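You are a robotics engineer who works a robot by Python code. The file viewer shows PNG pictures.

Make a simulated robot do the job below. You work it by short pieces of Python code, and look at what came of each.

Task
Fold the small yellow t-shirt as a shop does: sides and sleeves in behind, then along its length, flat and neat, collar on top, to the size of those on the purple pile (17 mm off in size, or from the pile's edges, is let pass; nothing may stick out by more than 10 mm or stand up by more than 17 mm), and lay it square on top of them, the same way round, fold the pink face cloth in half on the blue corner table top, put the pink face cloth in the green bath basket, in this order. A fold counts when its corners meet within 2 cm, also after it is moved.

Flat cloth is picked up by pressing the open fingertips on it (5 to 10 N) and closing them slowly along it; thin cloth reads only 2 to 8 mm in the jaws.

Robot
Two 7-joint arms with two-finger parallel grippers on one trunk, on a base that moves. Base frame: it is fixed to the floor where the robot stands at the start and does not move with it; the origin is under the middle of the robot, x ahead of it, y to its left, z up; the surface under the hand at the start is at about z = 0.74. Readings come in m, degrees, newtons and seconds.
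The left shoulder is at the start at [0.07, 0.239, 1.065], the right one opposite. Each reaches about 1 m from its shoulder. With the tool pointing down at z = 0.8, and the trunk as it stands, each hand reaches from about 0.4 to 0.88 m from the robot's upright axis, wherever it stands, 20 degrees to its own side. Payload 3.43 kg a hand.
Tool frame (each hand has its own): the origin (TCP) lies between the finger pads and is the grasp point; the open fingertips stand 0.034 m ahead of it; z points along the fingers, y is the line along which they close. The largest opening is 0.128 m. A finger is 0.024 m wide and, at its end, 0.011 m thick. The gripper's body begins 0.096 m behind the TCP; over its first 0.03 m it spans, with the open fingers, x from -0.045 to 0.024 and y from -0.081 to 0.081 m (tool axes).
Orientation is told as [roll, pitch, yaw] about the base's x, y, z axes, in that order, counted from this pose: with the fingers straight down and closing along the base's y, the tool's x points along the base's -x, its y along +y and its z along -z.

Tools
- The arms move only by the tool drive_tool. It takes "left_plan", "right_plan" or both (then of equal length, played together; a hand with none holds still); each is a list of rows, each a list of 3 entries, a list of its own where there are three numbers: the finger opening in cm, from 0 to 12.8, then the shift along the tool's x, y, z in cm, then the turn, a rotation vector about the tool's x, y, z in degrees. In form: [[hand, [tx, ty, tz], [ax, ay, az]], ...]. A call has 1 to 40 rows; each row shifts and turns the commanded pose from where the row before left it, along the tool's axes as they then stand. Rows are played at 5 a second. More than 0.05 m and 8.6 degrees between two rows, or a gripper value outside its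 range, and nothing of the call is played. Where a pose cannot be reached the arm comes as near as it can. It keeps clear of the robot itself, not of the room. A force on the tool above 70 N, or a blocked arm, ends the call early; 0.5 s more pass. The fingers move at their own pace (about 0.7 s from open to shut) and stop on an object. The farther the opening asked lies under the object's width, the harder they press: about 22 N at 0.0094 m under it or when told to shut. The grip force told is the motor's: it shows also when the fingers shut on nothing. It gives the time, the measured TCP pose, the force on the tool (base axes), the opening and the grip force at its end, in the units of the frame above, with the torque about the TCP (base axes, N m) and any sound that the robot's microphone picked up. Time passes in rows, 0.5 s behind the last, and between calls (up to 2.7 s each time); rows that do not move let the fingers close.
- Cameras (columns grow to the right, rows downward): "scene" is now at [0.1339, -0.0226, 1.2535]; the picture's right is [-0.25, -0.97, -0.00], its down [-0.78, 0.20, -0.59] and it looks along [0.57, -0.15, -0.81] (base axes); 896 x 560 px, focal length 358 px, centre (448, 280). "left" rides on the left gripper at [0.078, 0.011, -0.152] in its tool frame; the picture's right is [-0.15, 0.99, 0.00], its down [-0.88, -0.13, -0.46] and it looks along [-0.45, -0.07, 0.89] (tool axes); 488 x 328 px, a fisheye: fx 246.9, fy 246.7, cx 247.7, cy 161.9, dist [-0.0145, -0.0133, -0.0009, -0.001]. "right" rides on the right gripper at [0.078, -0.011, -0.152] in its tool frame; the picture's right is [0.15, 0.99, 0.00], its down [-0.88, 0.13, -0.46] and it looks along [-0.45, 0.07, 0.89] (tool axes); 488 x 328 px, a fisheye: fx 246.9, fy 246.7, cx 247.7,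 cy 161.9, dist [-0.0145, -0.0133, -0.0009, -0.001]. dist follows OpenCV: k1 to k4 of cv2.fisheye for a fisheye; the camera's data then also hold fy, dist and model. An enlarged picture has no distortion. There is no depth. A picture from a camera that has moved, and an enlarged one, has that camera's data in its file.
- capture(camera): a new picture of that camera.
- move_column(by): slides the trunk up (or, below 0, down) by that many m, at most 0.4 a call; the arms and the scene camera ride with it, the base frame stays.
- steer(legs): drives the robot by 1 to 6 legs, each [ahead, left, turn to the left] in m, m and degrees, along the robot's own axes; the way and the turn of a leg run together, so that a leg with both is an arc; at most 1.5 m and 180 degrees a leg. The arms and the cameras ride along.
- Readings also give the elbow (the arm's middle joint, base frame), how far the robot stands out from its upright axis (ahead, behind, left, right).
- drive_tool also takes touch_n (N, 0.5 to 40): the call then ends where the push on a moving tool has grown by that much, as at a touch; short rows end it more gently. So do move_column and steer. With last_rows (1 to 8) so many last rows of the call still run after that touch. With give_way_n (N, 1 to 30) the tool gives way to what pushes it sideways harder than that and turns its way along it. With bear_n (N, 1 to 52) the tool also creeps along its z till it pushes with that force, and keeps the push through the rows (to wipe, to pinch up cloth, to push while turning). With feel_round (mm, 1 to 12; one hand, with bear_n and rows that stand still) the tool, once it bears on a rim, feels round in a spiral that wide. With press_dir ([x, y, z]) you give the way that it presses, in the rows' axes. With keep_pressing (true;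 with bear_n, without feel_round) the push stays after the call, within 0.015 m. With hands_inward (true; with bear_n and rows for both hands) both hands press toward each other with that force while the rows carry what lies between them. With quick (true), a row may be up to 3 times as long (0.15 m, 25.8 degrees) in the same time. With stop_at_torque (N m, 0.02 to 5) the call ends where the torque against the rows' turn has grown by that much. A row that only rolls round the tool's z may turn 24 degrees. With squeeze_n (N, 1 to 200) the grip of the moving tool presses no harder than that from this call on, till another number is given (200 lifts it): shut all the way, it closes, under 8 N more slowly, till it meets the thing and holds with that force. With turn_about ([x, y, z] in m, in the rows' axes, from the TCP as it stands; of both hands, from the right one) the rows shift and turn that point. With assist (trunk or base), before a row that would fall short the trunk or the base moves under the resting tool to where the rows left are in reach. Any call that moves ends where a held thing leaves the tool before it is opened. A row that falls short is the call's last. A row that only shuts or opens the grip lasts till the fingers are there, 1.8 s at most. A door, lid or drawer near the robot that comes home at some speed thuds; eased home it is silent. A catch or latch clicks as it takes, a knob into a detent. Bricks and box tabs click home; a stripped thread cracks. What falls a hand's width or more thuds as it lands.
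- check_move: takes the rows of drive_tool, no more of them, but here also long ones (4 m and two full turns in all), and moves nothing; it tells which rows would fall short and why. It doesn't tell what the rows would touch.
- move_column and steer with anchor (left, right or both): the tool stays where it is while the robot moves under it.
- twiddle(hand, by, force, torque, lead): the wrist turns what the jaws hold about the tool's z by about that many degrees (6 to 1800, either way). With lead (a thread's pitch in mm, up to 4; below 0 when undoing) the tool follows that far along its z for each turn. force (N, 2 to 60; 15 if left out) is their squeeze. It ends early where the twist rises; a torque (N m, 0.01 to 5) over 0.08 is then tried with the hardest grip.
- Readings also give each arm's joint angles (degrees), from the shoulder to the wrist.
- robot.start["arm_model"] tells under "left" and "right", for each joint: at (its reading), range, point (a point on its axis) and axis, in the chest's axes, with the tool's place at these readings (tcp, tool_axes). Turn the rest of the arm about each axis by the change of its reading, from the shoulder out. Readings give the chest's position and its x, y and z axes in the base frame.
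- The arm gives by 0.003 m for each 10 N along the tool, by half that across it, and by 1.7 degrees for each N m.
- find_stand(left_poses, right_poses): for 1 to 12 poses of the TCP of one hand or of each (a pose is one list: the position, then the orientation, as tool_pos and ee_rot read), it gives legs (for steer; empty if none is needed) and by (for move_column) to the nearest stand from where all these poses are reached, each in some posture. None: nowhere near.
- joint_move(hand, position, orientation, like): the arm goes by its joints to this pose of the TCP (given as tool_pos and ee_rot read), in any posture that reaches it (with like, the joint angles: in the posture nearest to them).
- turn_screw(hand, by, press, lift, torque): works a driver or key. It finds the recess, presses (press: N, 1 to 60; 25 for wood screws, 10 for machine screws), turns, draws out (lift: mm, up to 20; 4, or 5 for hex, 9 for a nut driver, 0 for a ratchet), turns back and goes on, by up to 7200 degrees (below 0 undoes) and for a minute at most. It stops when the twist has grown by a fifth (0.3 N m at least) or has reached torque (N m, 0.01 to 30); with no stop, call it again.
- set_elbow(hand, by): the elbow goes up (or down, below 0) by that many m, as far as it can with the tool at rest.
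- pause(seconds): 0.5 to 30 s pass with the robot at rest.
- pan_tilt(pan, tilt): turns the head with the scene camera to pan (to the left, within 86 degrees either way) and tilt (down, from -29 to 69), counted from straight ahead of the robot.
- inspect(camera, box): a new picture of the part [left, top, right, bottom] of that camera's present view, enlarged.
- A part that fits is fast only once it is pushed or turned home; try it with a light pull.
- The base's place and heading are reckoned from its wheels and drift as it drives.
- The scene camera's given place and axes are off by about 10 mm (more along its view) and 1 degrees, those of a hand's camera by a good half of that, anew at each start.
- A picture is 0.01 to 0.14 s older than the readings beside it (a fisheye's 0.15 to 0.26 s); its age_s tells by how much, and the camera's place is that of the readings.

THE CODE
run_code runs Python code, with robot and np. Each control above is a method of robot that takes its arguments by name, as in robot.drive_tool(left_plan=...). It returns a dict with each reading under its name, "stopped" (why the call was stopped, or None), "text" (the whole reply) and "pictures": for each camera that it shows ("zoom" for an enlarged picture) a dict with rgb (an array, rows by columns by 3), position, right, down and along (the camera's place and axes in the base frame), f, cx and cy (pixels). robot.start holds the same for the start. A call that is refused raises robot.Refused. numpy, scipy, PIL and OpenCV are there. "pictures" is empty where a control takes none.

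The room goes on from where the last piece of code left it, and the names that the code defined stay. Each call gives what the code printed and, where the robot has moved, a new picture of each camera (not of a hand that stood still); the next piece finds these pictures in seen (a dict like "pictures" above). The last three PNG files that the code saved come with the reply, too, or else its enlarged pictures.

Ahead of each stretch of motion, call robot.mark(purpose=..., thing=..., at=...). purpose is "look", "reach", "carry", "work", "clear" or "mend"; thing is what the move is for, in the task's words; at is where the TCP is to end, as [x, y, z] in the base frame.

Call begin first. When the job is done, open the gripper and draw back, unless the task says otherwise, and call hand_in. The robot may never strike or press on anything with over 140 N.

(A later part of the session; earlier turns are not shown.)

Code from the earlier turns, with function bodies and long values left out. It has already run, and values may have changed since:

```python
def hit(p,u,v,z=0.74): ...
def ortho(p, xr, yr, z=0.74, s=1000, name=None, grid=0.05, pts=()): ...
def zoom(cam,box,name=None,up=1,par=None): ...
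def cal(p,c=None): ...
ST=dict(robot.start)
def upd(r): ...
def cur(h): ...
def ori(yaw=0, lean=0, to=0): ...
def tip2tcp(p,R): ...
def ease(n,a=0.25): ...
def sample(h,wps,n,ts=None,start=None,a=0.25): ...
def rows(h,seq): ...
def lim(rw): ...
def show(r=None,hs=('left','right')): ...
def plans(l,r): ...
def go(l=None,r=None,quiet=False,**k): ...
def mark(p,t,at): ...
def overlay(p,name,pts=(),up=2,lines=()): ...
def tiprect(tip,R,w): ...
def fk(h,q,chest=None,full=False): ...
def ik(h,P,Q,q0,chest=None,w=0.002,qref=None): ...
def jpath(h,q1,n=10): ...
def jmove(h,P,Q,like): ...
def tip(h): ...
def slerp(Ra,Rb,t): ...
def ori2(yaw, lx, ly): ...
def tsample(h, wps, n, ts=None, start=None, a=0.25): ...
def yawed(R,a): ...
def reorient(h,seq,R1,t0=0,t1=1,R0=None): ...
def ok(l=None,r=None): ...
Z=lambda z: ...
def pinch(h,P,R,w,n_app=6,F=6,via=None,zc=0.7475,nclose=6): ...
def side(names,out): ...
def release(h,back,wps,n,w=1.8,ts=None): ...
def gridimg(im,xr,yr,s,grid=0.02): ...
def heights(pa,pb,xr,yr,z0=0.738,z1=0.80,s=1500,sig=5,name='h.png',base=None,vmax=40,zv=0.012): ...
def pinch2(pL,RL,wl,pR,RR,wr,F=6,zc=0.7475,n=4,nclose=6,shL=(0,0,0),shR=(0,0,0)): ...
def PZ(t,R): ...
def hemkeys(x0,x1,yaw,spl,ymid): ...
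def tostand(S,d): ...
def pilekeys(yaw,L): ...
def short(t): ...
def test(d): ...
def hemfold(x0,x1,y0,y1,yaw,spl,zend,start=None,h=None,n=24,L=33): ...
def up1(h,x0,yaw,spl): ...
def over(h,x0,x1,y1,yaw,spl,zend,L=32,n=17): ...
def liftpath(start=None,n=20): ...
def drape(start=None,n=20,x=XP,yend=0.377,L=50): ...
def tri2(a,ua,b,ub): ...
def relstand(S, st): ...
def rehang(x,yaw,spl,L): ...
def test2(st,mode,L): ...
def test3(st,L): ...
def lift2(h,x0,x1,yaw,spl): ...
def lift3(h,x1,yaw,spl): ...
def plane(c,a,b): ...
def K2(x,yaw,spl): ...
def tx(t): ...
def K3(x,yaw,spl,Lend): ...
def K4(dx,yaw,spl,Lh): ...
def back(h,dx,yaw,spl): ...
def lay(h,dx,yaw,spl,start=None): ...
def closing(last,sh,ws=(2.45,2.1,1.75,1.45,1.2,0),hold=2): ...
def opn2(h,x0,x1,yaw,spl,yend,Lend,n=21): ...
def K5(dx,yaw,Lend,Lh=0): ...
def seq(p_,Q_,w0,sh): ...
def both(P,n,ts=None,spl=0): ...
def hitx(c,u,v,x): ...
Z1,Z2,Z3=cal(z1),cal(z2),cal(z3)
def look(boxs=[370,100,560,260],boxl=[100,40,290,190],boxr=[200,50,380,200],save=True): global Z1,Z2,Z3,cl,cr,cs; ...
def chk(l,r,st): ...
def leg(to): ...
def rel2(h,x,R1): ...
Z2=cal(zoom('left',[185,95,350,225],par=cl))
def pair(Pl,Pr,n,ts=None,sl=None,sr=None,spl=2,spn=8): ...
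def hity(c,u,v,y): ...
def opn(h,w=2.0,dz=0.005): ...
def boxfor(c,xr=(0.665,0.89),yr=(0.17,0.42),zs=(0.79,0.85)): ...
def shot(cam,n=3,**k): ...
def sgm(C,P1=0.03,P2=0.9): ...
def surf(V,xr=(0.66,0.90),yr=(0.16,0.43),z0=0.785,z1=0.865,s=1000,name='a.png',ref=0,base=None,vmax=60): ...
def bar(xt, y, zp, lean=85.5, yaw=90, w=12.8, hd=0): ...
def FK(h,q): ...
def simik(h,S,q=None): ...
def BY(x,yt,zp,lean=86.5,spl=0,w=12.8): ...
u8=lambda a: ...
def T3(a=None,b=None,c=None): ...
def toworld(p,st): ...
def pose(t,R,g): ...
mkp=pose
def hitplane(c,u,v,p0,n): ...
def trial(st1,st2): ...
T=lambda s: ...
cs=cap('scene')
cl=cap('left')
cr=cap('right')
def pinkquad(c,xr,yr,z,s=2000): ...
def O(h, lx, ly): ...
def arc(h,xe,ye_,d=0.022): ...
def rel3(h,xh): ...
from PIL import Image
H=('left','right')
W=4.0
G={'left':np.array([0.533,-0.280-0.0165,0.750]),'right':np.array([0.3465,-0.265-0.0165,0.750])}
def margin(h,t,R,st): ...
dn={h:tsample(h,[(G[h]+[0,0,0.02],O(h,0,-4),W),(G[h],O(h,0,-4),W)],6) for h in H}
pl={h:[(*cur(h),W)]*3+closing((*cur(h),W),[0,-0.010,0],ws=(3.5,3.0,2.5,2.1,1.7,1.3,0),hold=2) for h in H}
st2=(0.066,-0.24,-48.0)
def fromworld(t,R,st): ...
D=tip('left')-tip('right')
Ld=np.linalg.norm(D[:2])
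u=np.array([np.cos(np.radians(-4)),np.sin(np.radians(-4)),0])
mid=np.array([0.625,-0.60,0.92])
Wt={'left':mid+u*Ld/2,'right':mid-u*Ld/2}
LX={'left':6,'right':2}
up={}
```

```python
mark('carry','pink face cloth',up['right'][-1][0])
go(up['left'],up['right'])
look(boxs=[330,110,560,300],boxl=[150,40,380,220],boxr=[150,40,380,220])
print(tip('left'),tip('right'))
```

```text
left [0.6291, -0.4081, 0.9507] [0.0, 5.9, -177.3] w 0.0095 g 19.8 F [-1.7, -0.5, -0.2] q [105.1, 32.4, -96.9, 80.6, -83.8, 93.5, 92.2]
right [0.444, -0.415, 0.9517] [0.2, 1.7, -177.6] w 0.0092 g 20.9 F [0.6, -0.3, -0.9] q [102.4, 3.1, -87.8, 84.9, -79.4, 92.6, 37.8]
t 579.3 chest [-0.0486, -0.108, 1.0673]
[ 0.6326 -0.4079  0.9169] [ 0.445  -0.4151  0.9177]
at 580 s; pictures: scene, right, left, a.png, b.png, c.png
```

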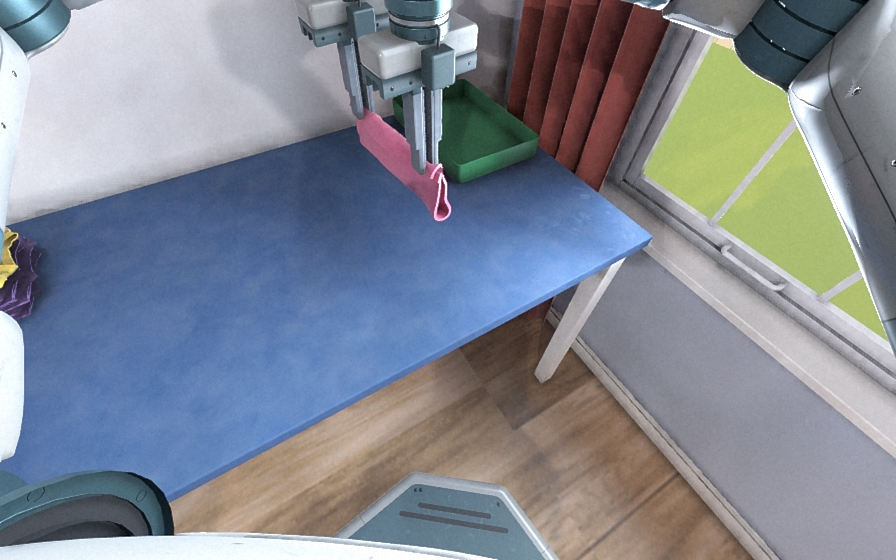

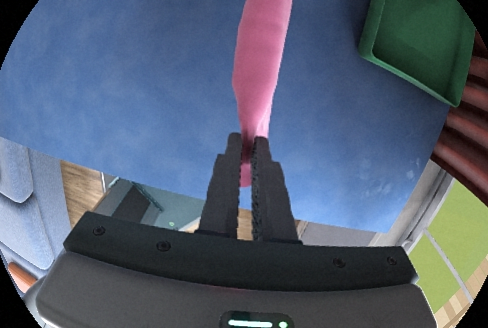

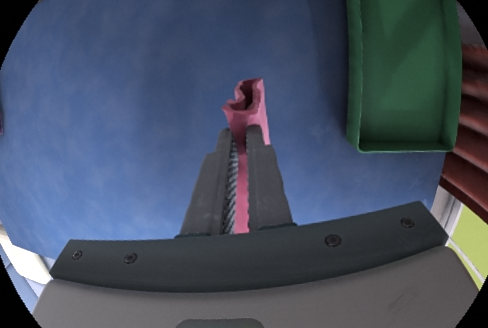

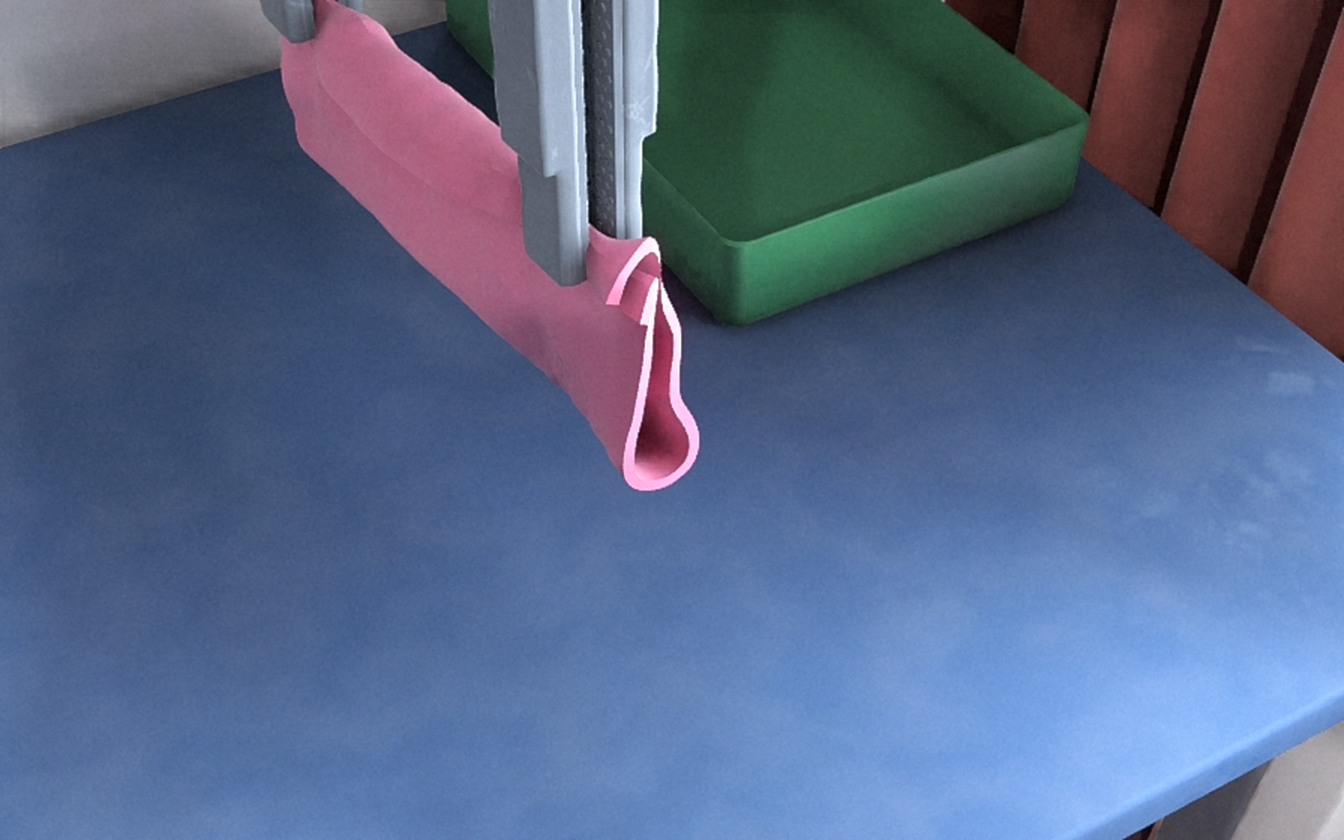

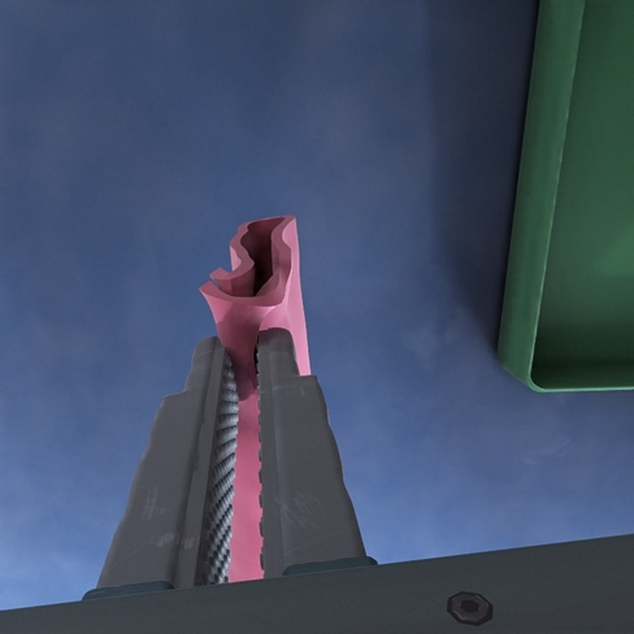

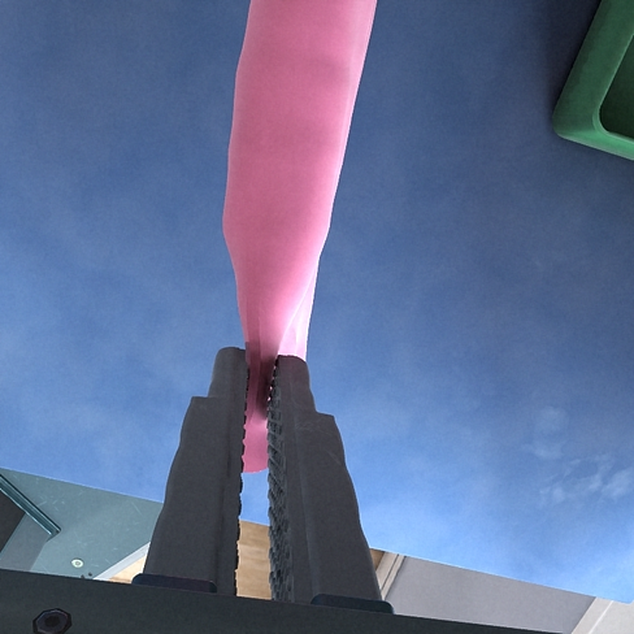

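```python
print('near bottom',hitx(Z1,648/1.5,488/1.5,0.408).round(3))
print('far bottom',hitx(Z1,298/1.5,143/1.5,0.669).round(3))
print('NL rim',T3(a=(738,243),b=(535,387),c=(603,125)))
CL=cal(cl);CR=cal(cr)
a=ortho(CL,(0.52,0.92),(-0.84,-0.52),0.79,2000,'a.png',grid=0.05)
a=ortho(CR,(0.52,0.92),(-0.84,-0.52),0.79,2000,'b.png',grid=0.05)
a=ortho(cal(cs),(0.52,0.92),(-0.84,-0.52),0.79,2000,'c.png',grid=0.05)
```

```text
near bottom [ 0.408 -0.415  0.841]
far bottom [ 0.669 -0.404  0.846]
NL rim (array([ 0.5664, -0.5694,  0.7899]), [0.0003, 0.0011, 0.0014])
at 580 s; pictures: a.png, b.png, c.png
```

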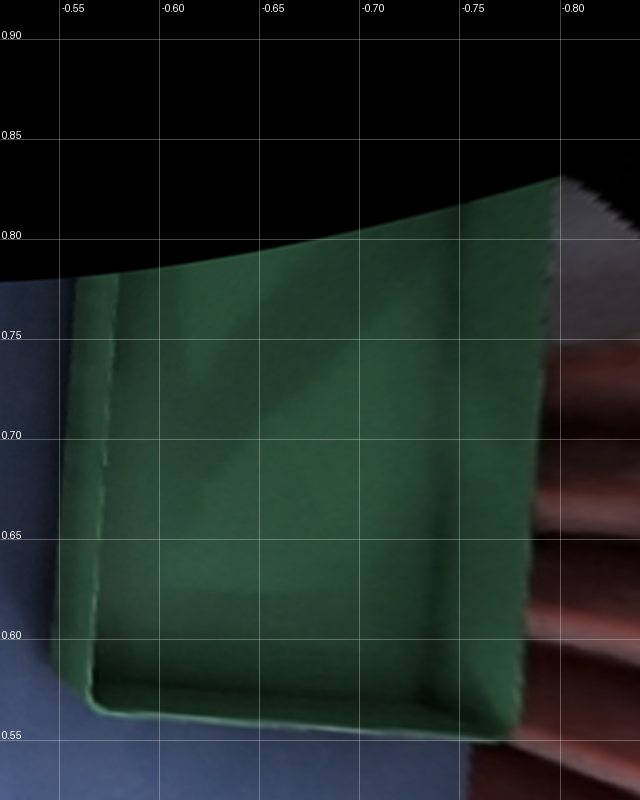

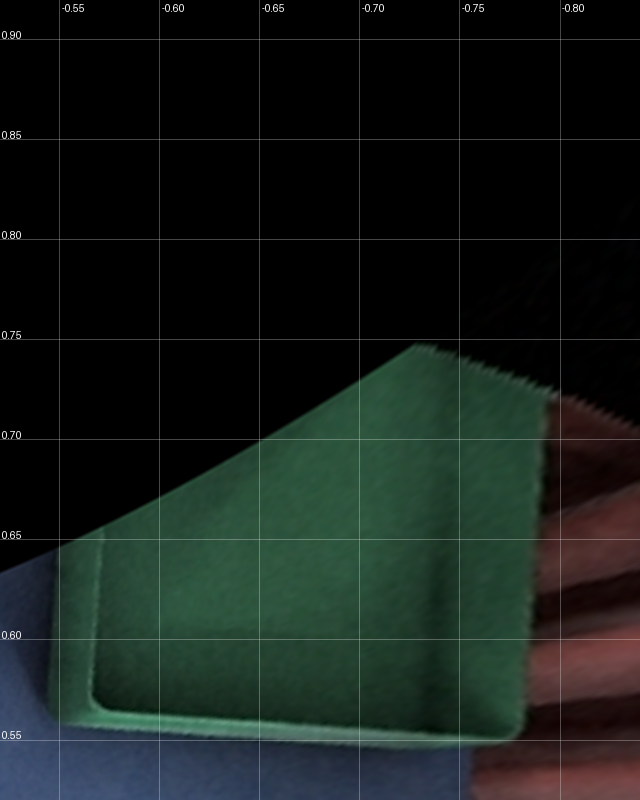

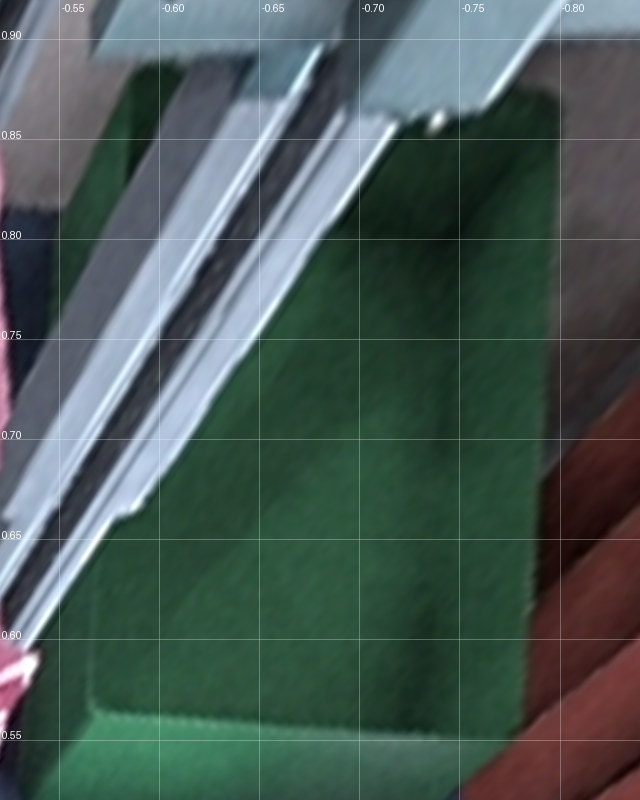

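```python
mark('carry','pink face cloth',toworld(cur('right')[0],st2))
o=upd(robot.steer(legs=[leg(st2)]));show(o);print(ST['robot x, y, heading'],ST['left_elbow'],ST['right_elbow'])
look(boxs=[380,90,640,290],boxl=[150,0,420,220],boxr=[150,0,420,220])
print(tip('left'),tip('right'))
```

```text
left [0.7153, -0.6053, 0.9497] [-0.1, 5.8, 177.2] w 0.0095 g 19.5 F [-1.1, -0.3, 0.1] q [105.1, 32.3, -96.9, 80.4, -83.8, 93.5, 92.3]
right [0.5306, -0.5936, 0.9501] [0.2, 1.6, 176.8] w 0.0092 g 20.8 F [0.5, -0.1, -0.1] q [102.3, 3.1, -87.8, 84.8, -79.4, 92.6, 37.6]
t 581.6 chest [0.0709, -0.239, 1.0673]
[0.0658, -0.2364, -48.0] [0.687, -0.263, 1.162] [0.224, -0.752, 1.16]
[ 0.7187 -0.6054  0.9159] [ 0.5315 -0.5938  0.9161]
at 583 s; pictures: scene, right, left, a.png, b.png, c.png
```

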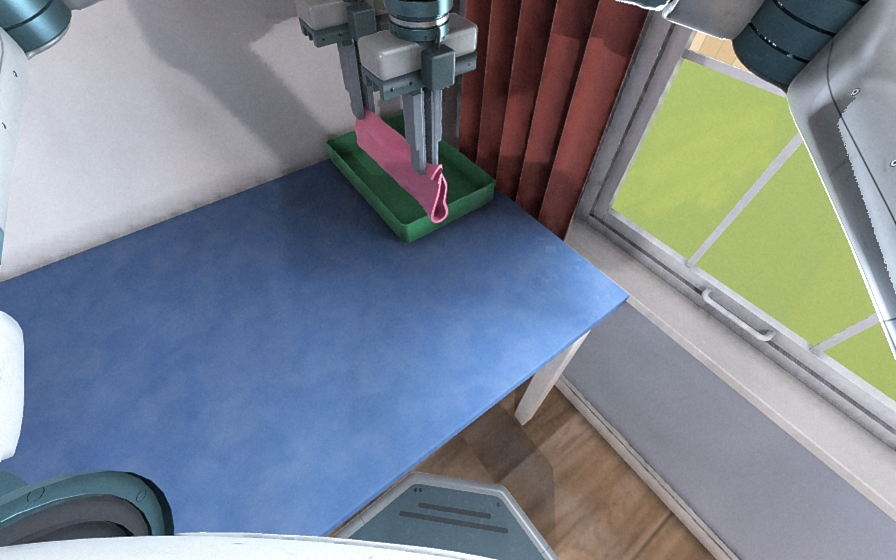

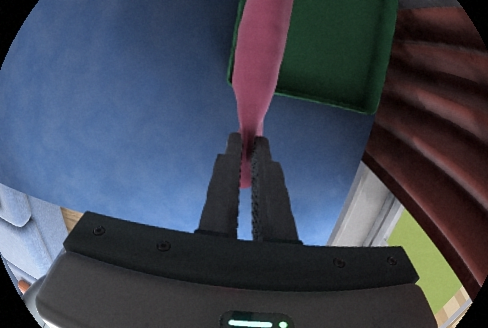

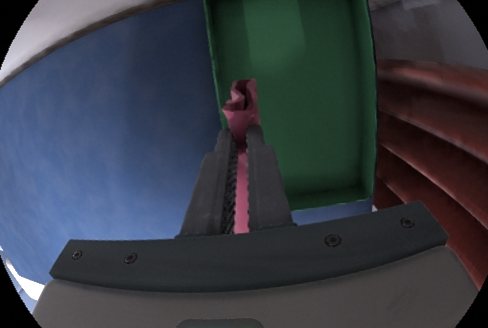

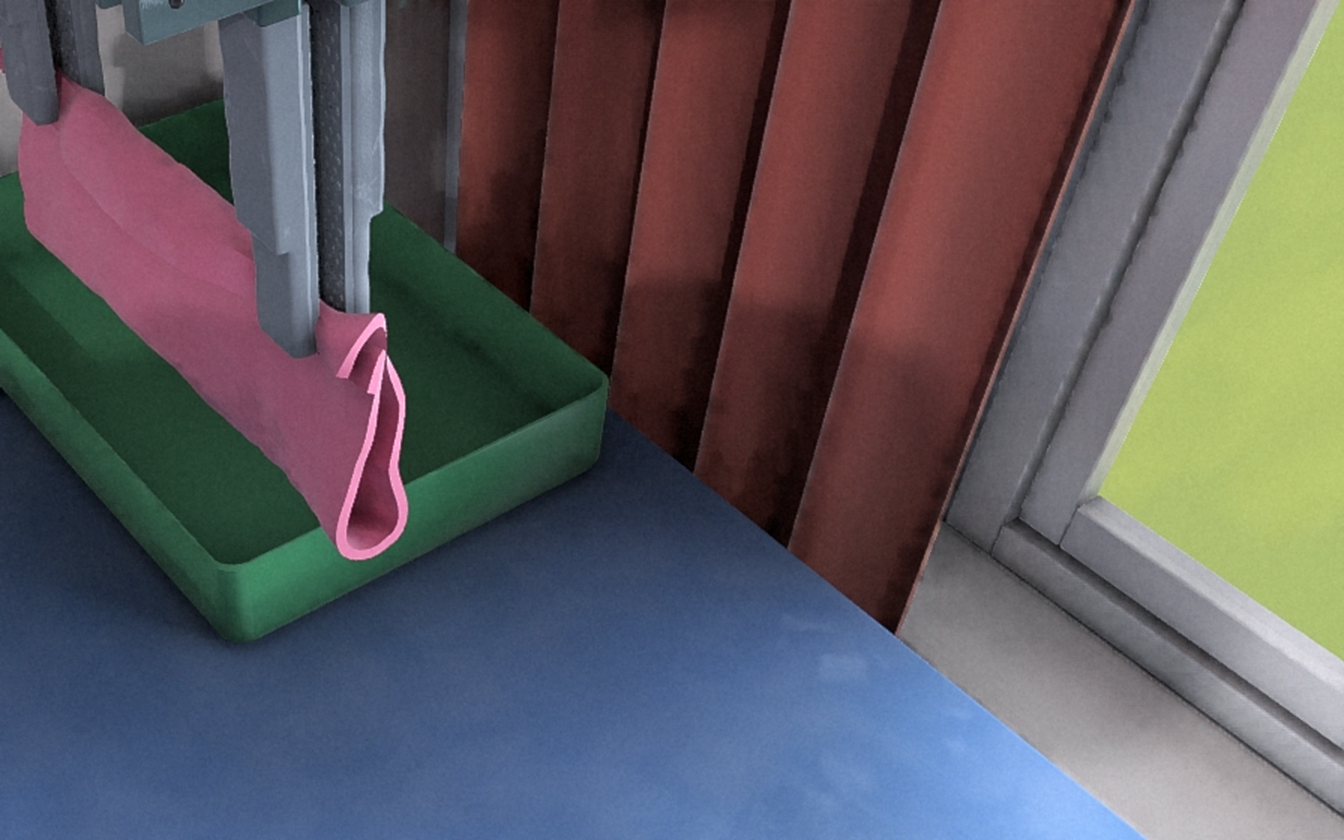

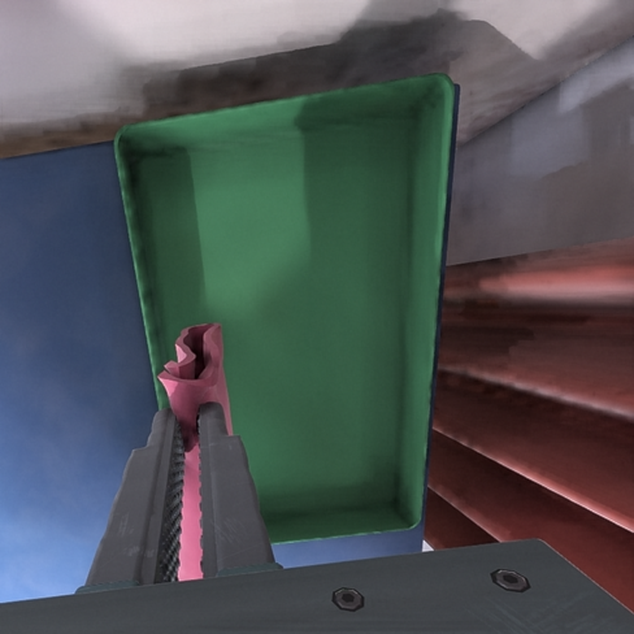

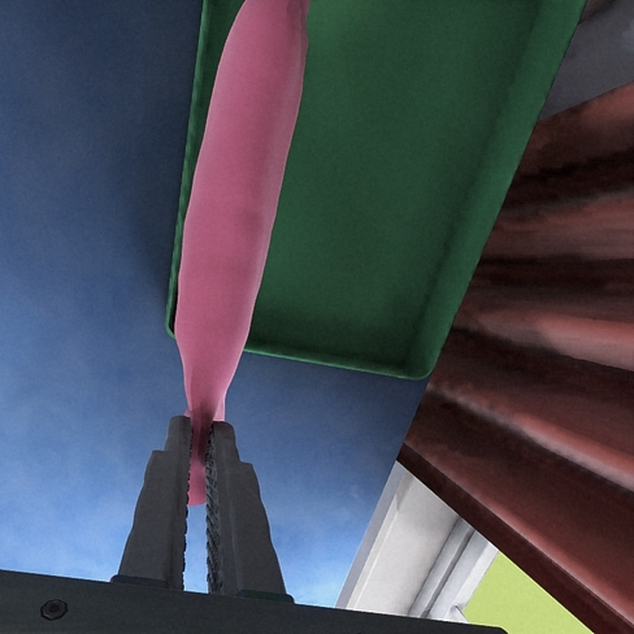

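```python
a=ortho(Z2,(0.52,0.92),(-0.84,-0.52),0.79,2000,'a.png',grid=0.05)
a=ortho(cal(cs),(0.52,0.92),(-0.84,-0.52),0.79,2000,'b.png',grid=0.05)
print('NR rim',T3(a=(604,382),b=(417,525),c=(428,376)))
print('NL rim',T3(a=(230,566),c=(169,334)))
for n,(u_,v_) in dict(FL=(119,131),FR=(449,77)).items(): print(n,hit(Z2,u_/1.3,v_/1.3,0.79).round(4))
print('table back edge',hit(Z2,5/1.3,157/1.3,0.742).round(3),hit(Z2,112/1.3,140/1.3,0.742).round(3),hit(Z2,459/1.3,85/1.3,0.742).round(3))
print('table right edge',hit(Z1,895/1.5,634/1.5,0.742).round(3),hit(Z1,612/1.5,408/1.5,0.742).round(3))
# curtain's near edge: point where it crosses the table edge etc.
print(T3(a=(900,628),c=(400,461)))
```

```text
NR rim (array([ 0.5542, -0.7768,  0.7901]), [0.0009, 0.0005, 0.0013])
NL rim (array([ 0.5669, -0.5669,  0.7904]), [0.0002, 0.0002])
FL [ 0.8884 -0.5895  0.79  ]
FR [ 0.8732 -0.7974  0.79  ]
table back edge [ 0.908 -0.495  0.742] [ 0.902 -0.578  0.742] [ 0.883 -0.831  0.742]
table right edge [ 0.382 -0.799  0.742] [ 0.577 -0.811  0.742]
(array([ 0.4186, -0.8689,  0.6602]), [0.0093, 0.0093])
at 583 s; pictures: a.png, b.png
```

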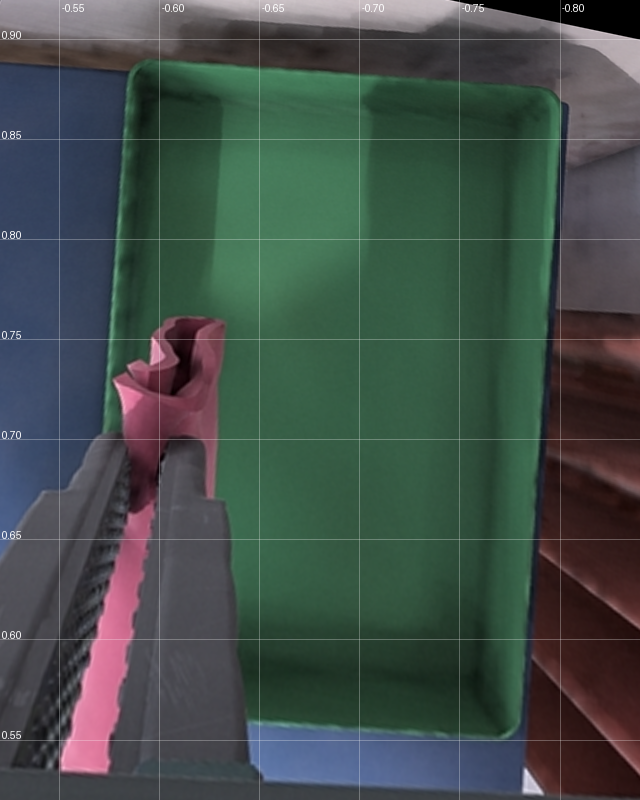

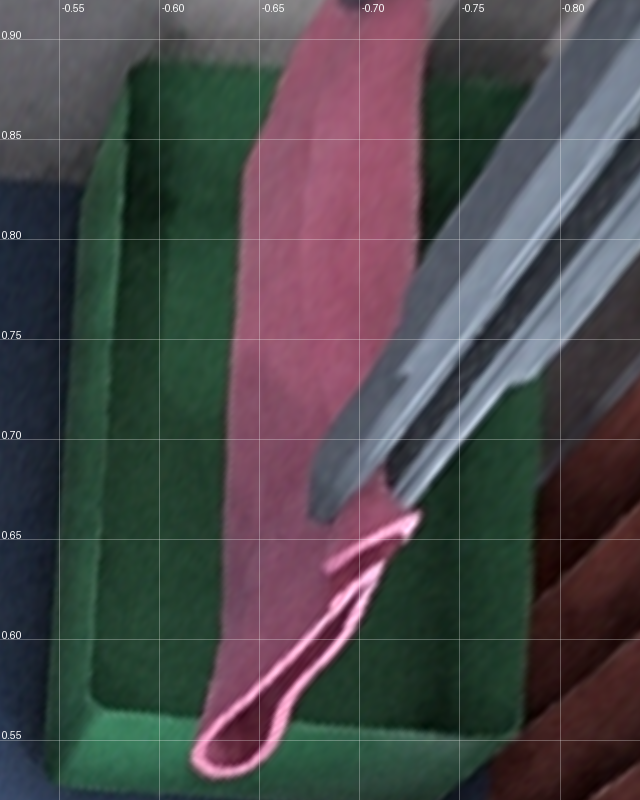

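```python
ang=np.radians(-3.7);u=np.array([np.cos(ang),np.sin(ang),0]);v=np.array([-np.sin(ang),np.cos(ang),0]);C0=np.array([0.7205,-0.682,0])
SG={'left':1,'right':-1};LX={'left':10,'right':8}
def bp(h,s,w,z): return C0+u*(s+SG[h]*Ld/2)+v*w+[0,0,z]
WP=[(-0.012,-0.015,0.897,-8),(0,-0.052,0.845,-14),(0,-0.040,0.814,-13),(0,-0.008,0.789,-7),(0,0.022,0.766,0),(0,0.028,0.756,3)]
lay={h:tsample(h,[(bp(h,s,w,z),O(h,LX[h],ly),0) for s,w,z,ly in WP],20,ts=[0.27,0.48,0.60,0.76,0.92,1.0],a=0.15) for h in H}
print(ok(lay['left'],lay['right']))
for h in H:
    r=simik(h,lay[h]);print(h,'elbow min y',min(x[1][3][1] for x in r).round(3),'q4 min',min(x[0][3] for x in r).round(0),'err',max(x[2] for x in r).round(4),r[-1][0].round(0))
    # body corners
    ymin=1;xmax=-1
    for p,R,g in lay[h]:
        for c in [(x_,y_,z_) for x_ in(-0.045,0.024) for y_ in(-0.085,0.085) for z_ in(-0.096,-0.15)]+[(0.105,y_,z_) for y_ in(-0.035,0.035) for z_ in (-0.13,-0.175)]:
            q=p+R@np.array(c);ymin=min(ymin,q[1]);xmax=max(xmax,q[0]-0.0617*(q[1]+0.582))
    print('  ymin',round(ymin,3),'xmax (wall 0.908)',round(xmax,3))
for a,b in zip(lay['left'],lay['right']):
    ta=a[0]+0.034*a[1][:,2];tb=b[0]+0.034*b[1][:,2];print(((ta+tb)/2).round(3),np.linalg.norm(ta-tb).round(4))
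```

```text
{'left_plan': (np.float64(2.91), np.float64(2.45)), 'right_plan': (np.float64(2.89), np.float64(2.45))} every row is in reach
True
left elbow min y -0.357 q4 min 48.0 err 0.0002 [  91.   20. -102.   49.  -92.   82.   74.]
  ymin -0.791 xmax (wall 0.908) 0.896
right elbow min y -0.751 q4 min 64.0 err 0.0002 [ 88.  -2. -93.  64. -91.  77.  21.]
  ymin -0.78 xmax (wall 0.908) 0.715
[ 0.633 -0.608  0.916] 0.1875
[ 0.649 -0.624  0.915] 0.1874
[ 0.67  -0.645  0.912] 0.1873
[ 0.688 -0.665  0.908] 0.1872
[ 0.701 -0.683  0.902] 0.1871
[ 0.708 -0.698  0.896] 0.1871
[ 0.712 -0.711  0.886] 0.1871
[ 0.715 -0.724  0.871] 0.1871
[ 0.717 -0.732  0.855] 0.1871
[ 0.717 -0.733  0.84 ] 0.1871
[ 0.718 -0.728  0.824] 0.1871
[ 0.718 -0.72   0.812] 0.1871
[ 0.719 -0.71   0.802] 0.1871
[ 0.72  -0.697  0.794] 0.1871
[ 0.72  -0.686  0.786] 0.1871
[ 0.721 -0.674  0.778] 0.1871
[ 0.722 -0.664  0.77 ] 0.1871
[ 0.722 -0.658  0.763] 0.1871
[ 0.722 -0.655  0.758] 0.1871
[ 0.722 -0.654  0.756] 0.1871
at 583 s; pictures: scene
```

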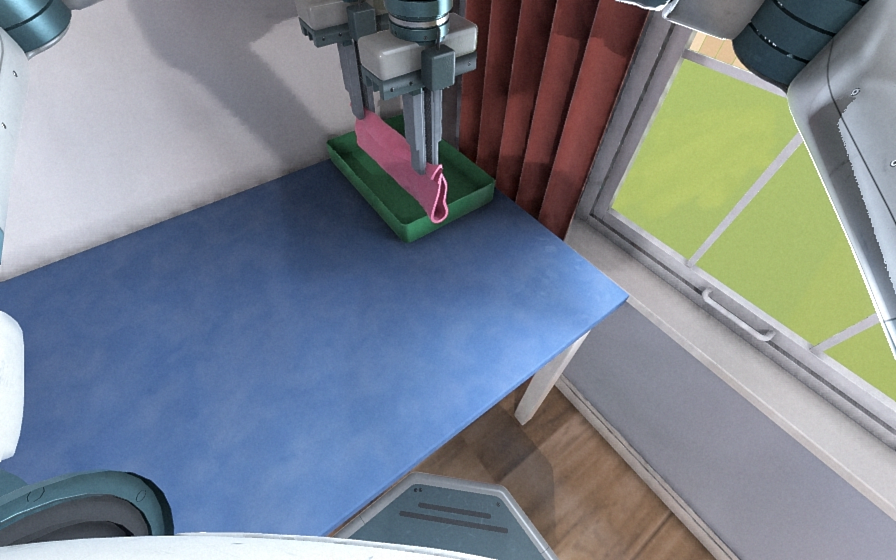

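```python
LX={'left':13,'right':10}
WP=[(-0.013,-0.015,0.897,-8),(-0.002,-0.052,0.845,-14),(-0.002,-0.040,0.814,-13),(-0.002,-0.008,0.789,-7),(-0.002,0.022,0.767,0),(-0.002,0.028,0.757,3)]
lay={h:tsample(h,[(bp(h,s,w,z),O(h,LX[h],ly),0) for s,w,z,ly in WP],20,ts=[0.27,0.48,0.60,0.76,0.92,1.0],a=0.15) for h in H}
r=simik('right',lay['right']);ey=min(x[1][3][1] for x in r);print(ey)
if ok(lay['left'],lay['right']) and ey>-0.79:
    mark('carry','pink face cloth',lay['right'][-1][0])
    go(lay['left'],lay['right'])
    look(boxs=[320,110,510,260],boxl=[150,40,380,220],boxr=[150,40,380,220])
    print(tip('left'),tip('right'))
```

```text
-0.7516294891722256
{'left_plan': (np.float64(2.87), np.float64(2.45)), 'right_plan': (np.float64(2.87), np.float64(2.45))} every row is in reach
left [0.8053, -0.6611, 0.7917] [-2.9, 13.1, 176.1] w 0.009 g 19.3 F [-1.5, -0.9, 2.5] q [91.5, 21.9, -101.9, 55.7, -96.2, 81.4, 79.4]
right [0.6206, -0.6487, 0.7909] [-3.0, 10.0, 176.1] w 0.009 g 20.4 F [1.8, -0.6, 0.6] q [87.7, -0.3, -93.1, 67.9, -92.7, 75.8, 24.3]
t 587.3 chest [0.0704, -0.2388, 1.0674]
[ 0.8131 -0.6599  0.7586] [ 0.6266 -0.6473  0.7575]
at 587 s; pictures: scene, right, left, a.png, b.png, c.png
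```

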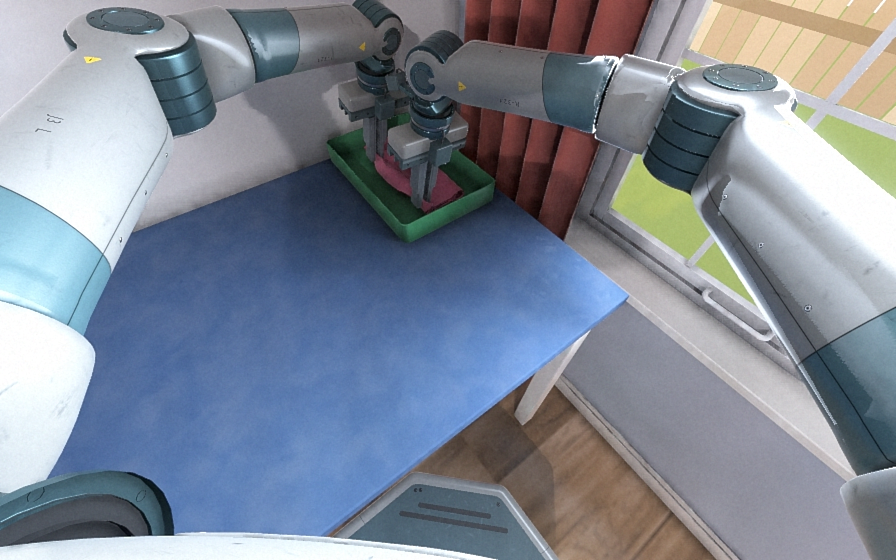

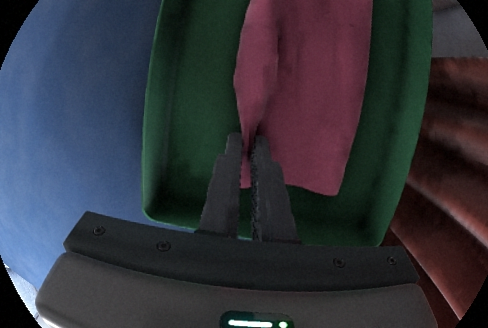

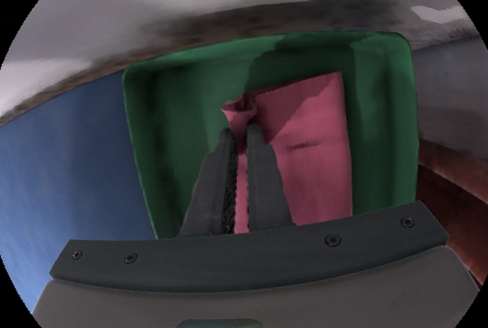

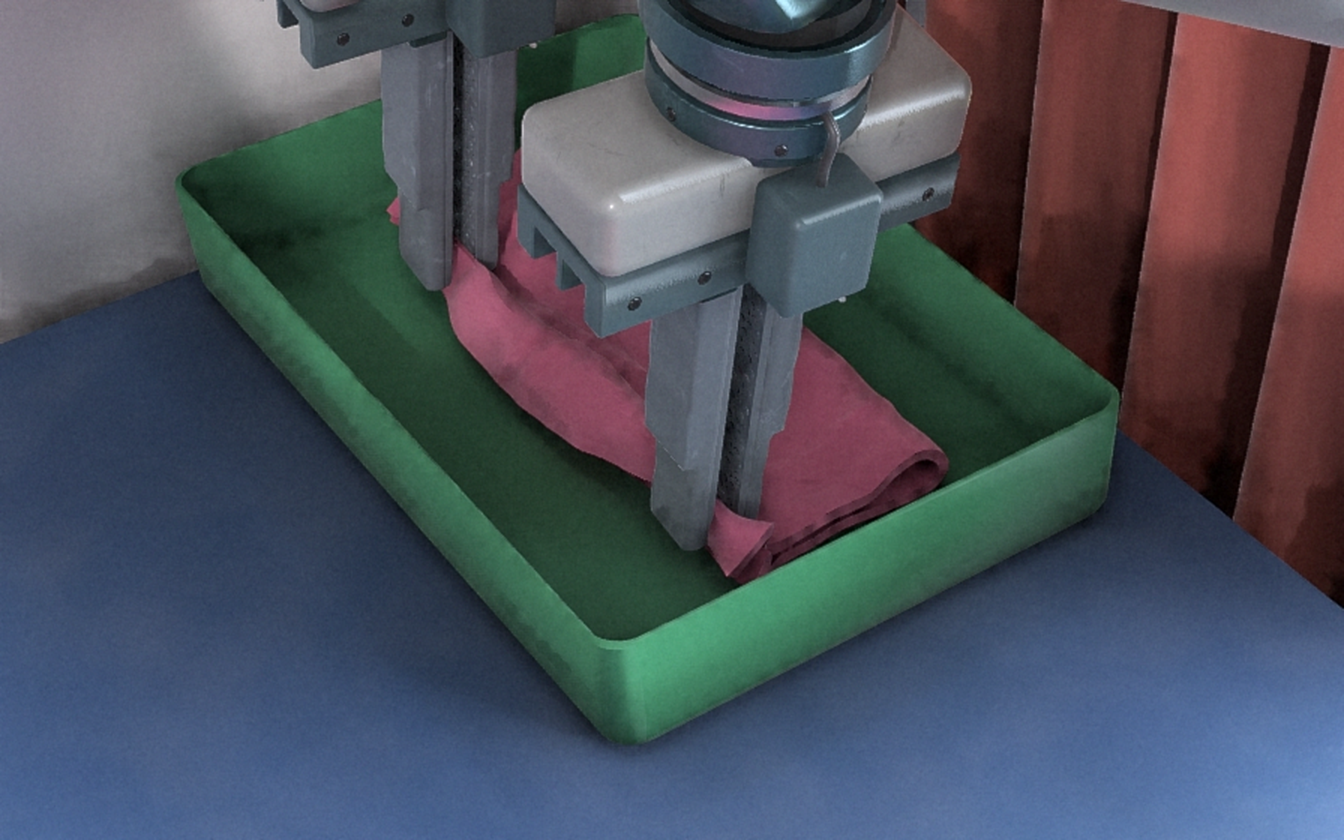

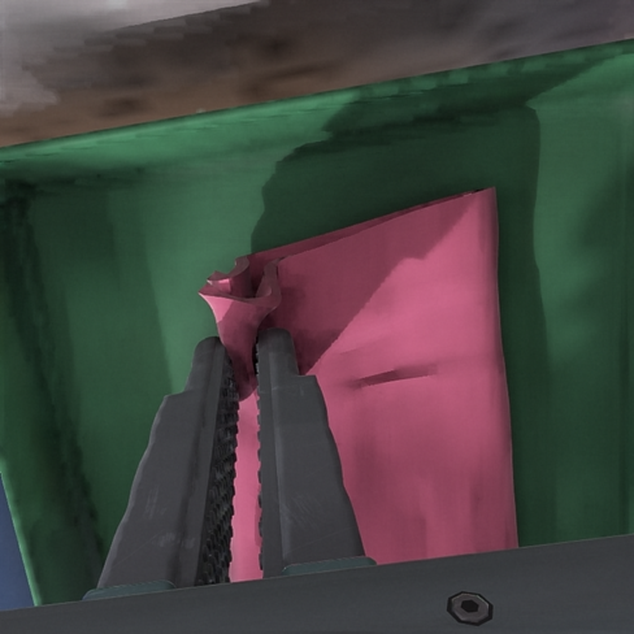

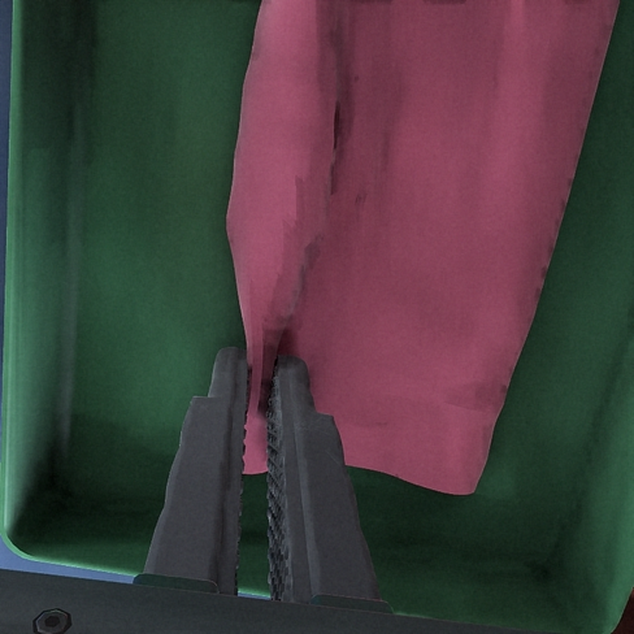

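```python
rel={}
for h in H:
    p,R=cur(h)
    rel[h]=[(p+v*dy+[0,0,dz],R,g) for dy,dz,g in [(0.002,0.0005,1.5),(0.005,0.0015,2.2),(0.008,0.003,3.0),(0.011,0.005,3.8),(0.012,0.007,4.2)]]
if ok(rel['left'],rel['right']):
    mark('clear','pink face cloth',rel['right'][-1][0])
    go(rel['left'],rel['right'])
    look(boxs=[320,110,510,260],boxl=[150,40,380,220],boxr=[150,40,380,220])
    print(tip('left'),tip('right'))
```

```text
{'left_plan': (np.float64(0.36), np.float64(0.0)), 'right_plan': (np.float64(0.36), np.float64(0.0))} every row is in reach
left [0.806, -0.6486, 0.7978] [-2.9, 12.9, 176.1] w 0.042 g 0.0 F [-0.2, -0.9, -0.1] q [92.2, 24.1, -101.9, 59.1, -96.2, 82.0, 80.4]
right [0.621, -0.637, 0.7979] [-3.3, 10.1, 176.1] w 0.042 g 0.0 F [0.9, -1.0, -0.3] q [88.2, -0.6, -92.7, 69.1, -92.4, 76.2, 25.8]
t 589.4 chest [0.0707, -0.2388, 1.0673]
[ 0.8137 -0.6474  0.7647] [ 0.6271 -0.6355  0.7645]
at 589 s; pictures: scene, right, left, a.png, b.png, c.png
```

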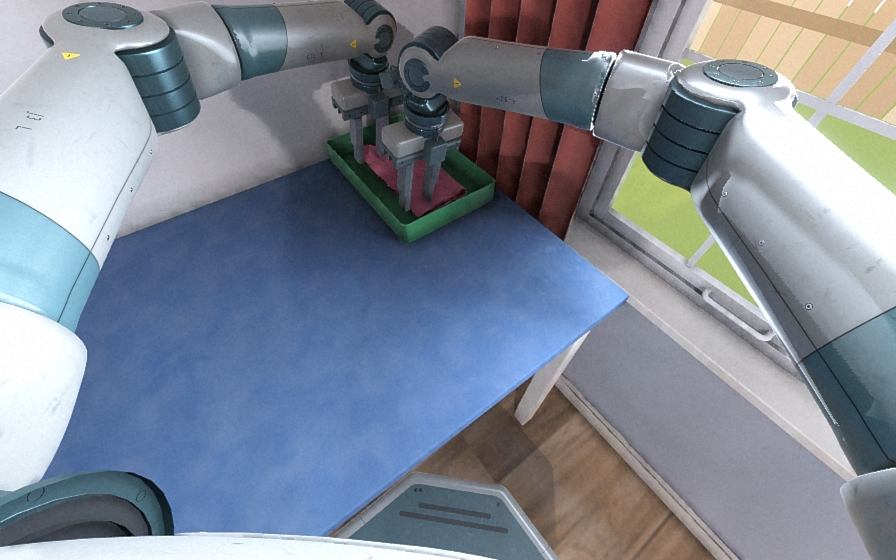

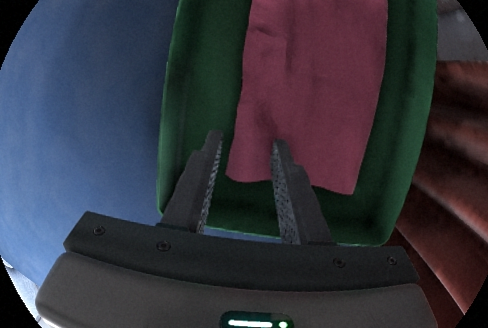

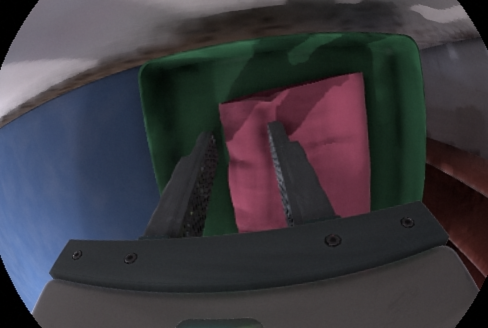

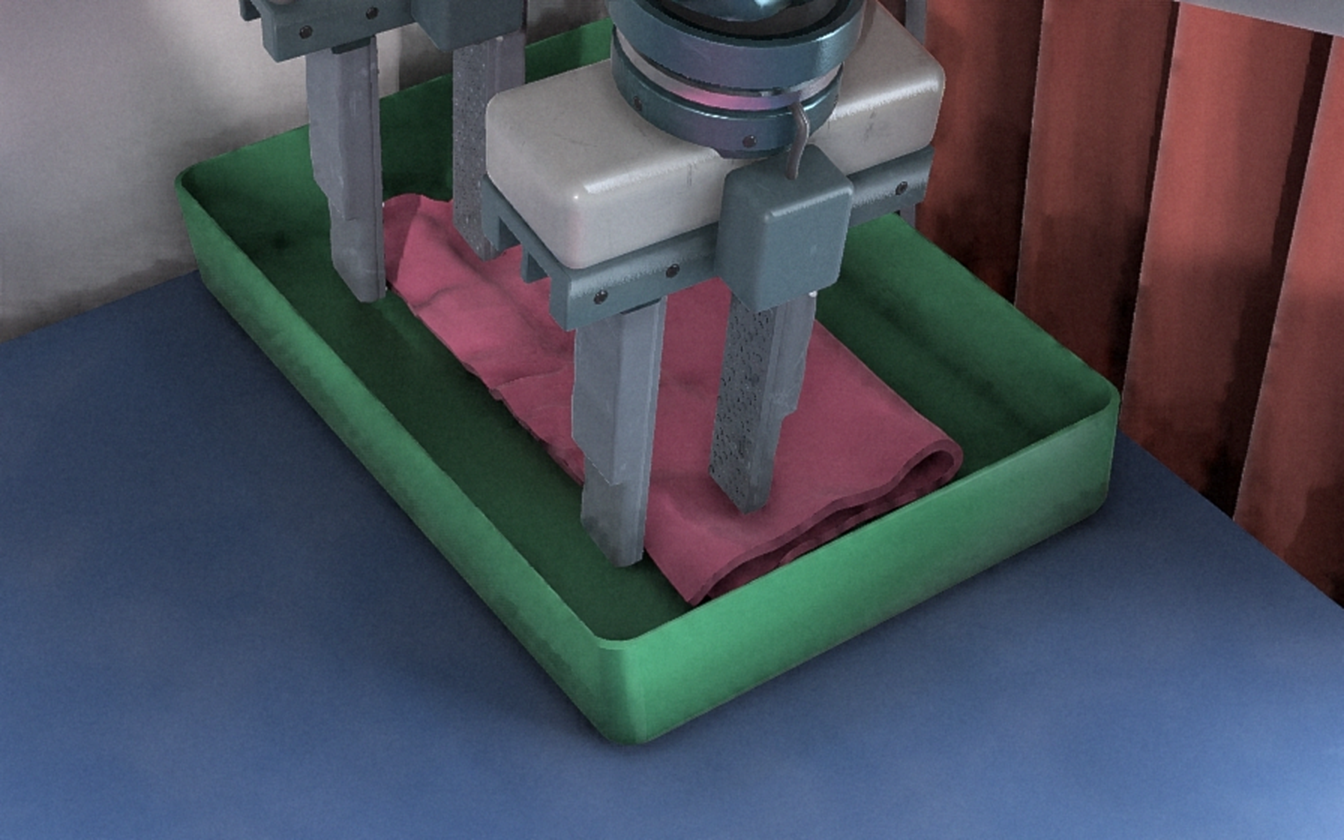

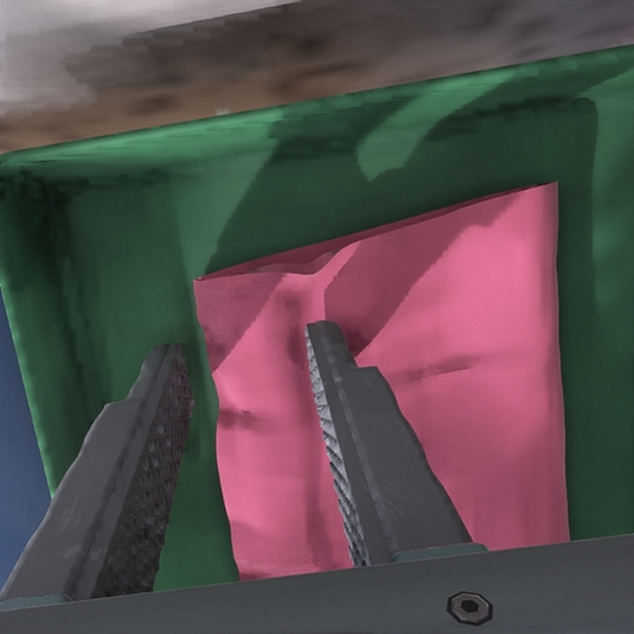

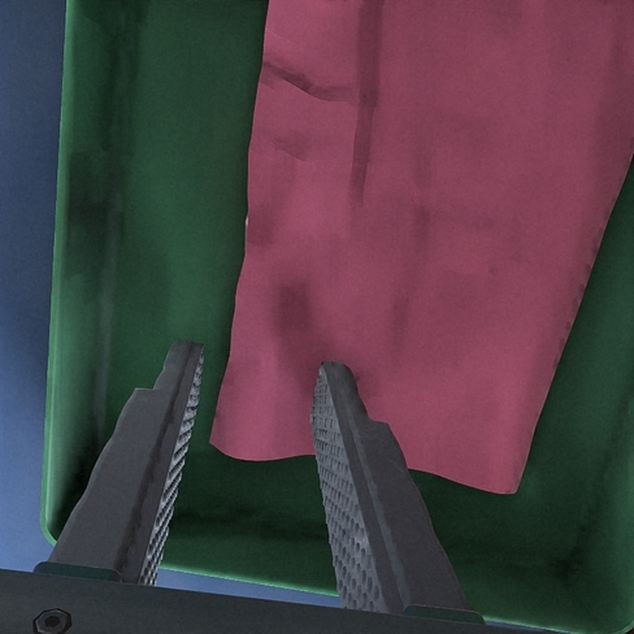

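```python
def bright(name,g=0.7):
    I=np.asarray(Image.open(name)).astype(float)/255;Image.fromarray((255*I**g).astype(np.uint8)).save(name)
Za=cal(zoom('scene',[400,180,475,226],'a.png',up=1.2,par=cs));bright('a.png')
Zb=cal(zoom('left',[205,80,275,135],'b.png',up=1.5,par=cl));bright('b.png')
Zc=cal(zoom('right',[210,150,280,205],'c.png',up=1.5,par=cr));bright('c.png')
```

```text
at 589 s; pictures: a.png, b.png, c.png
```

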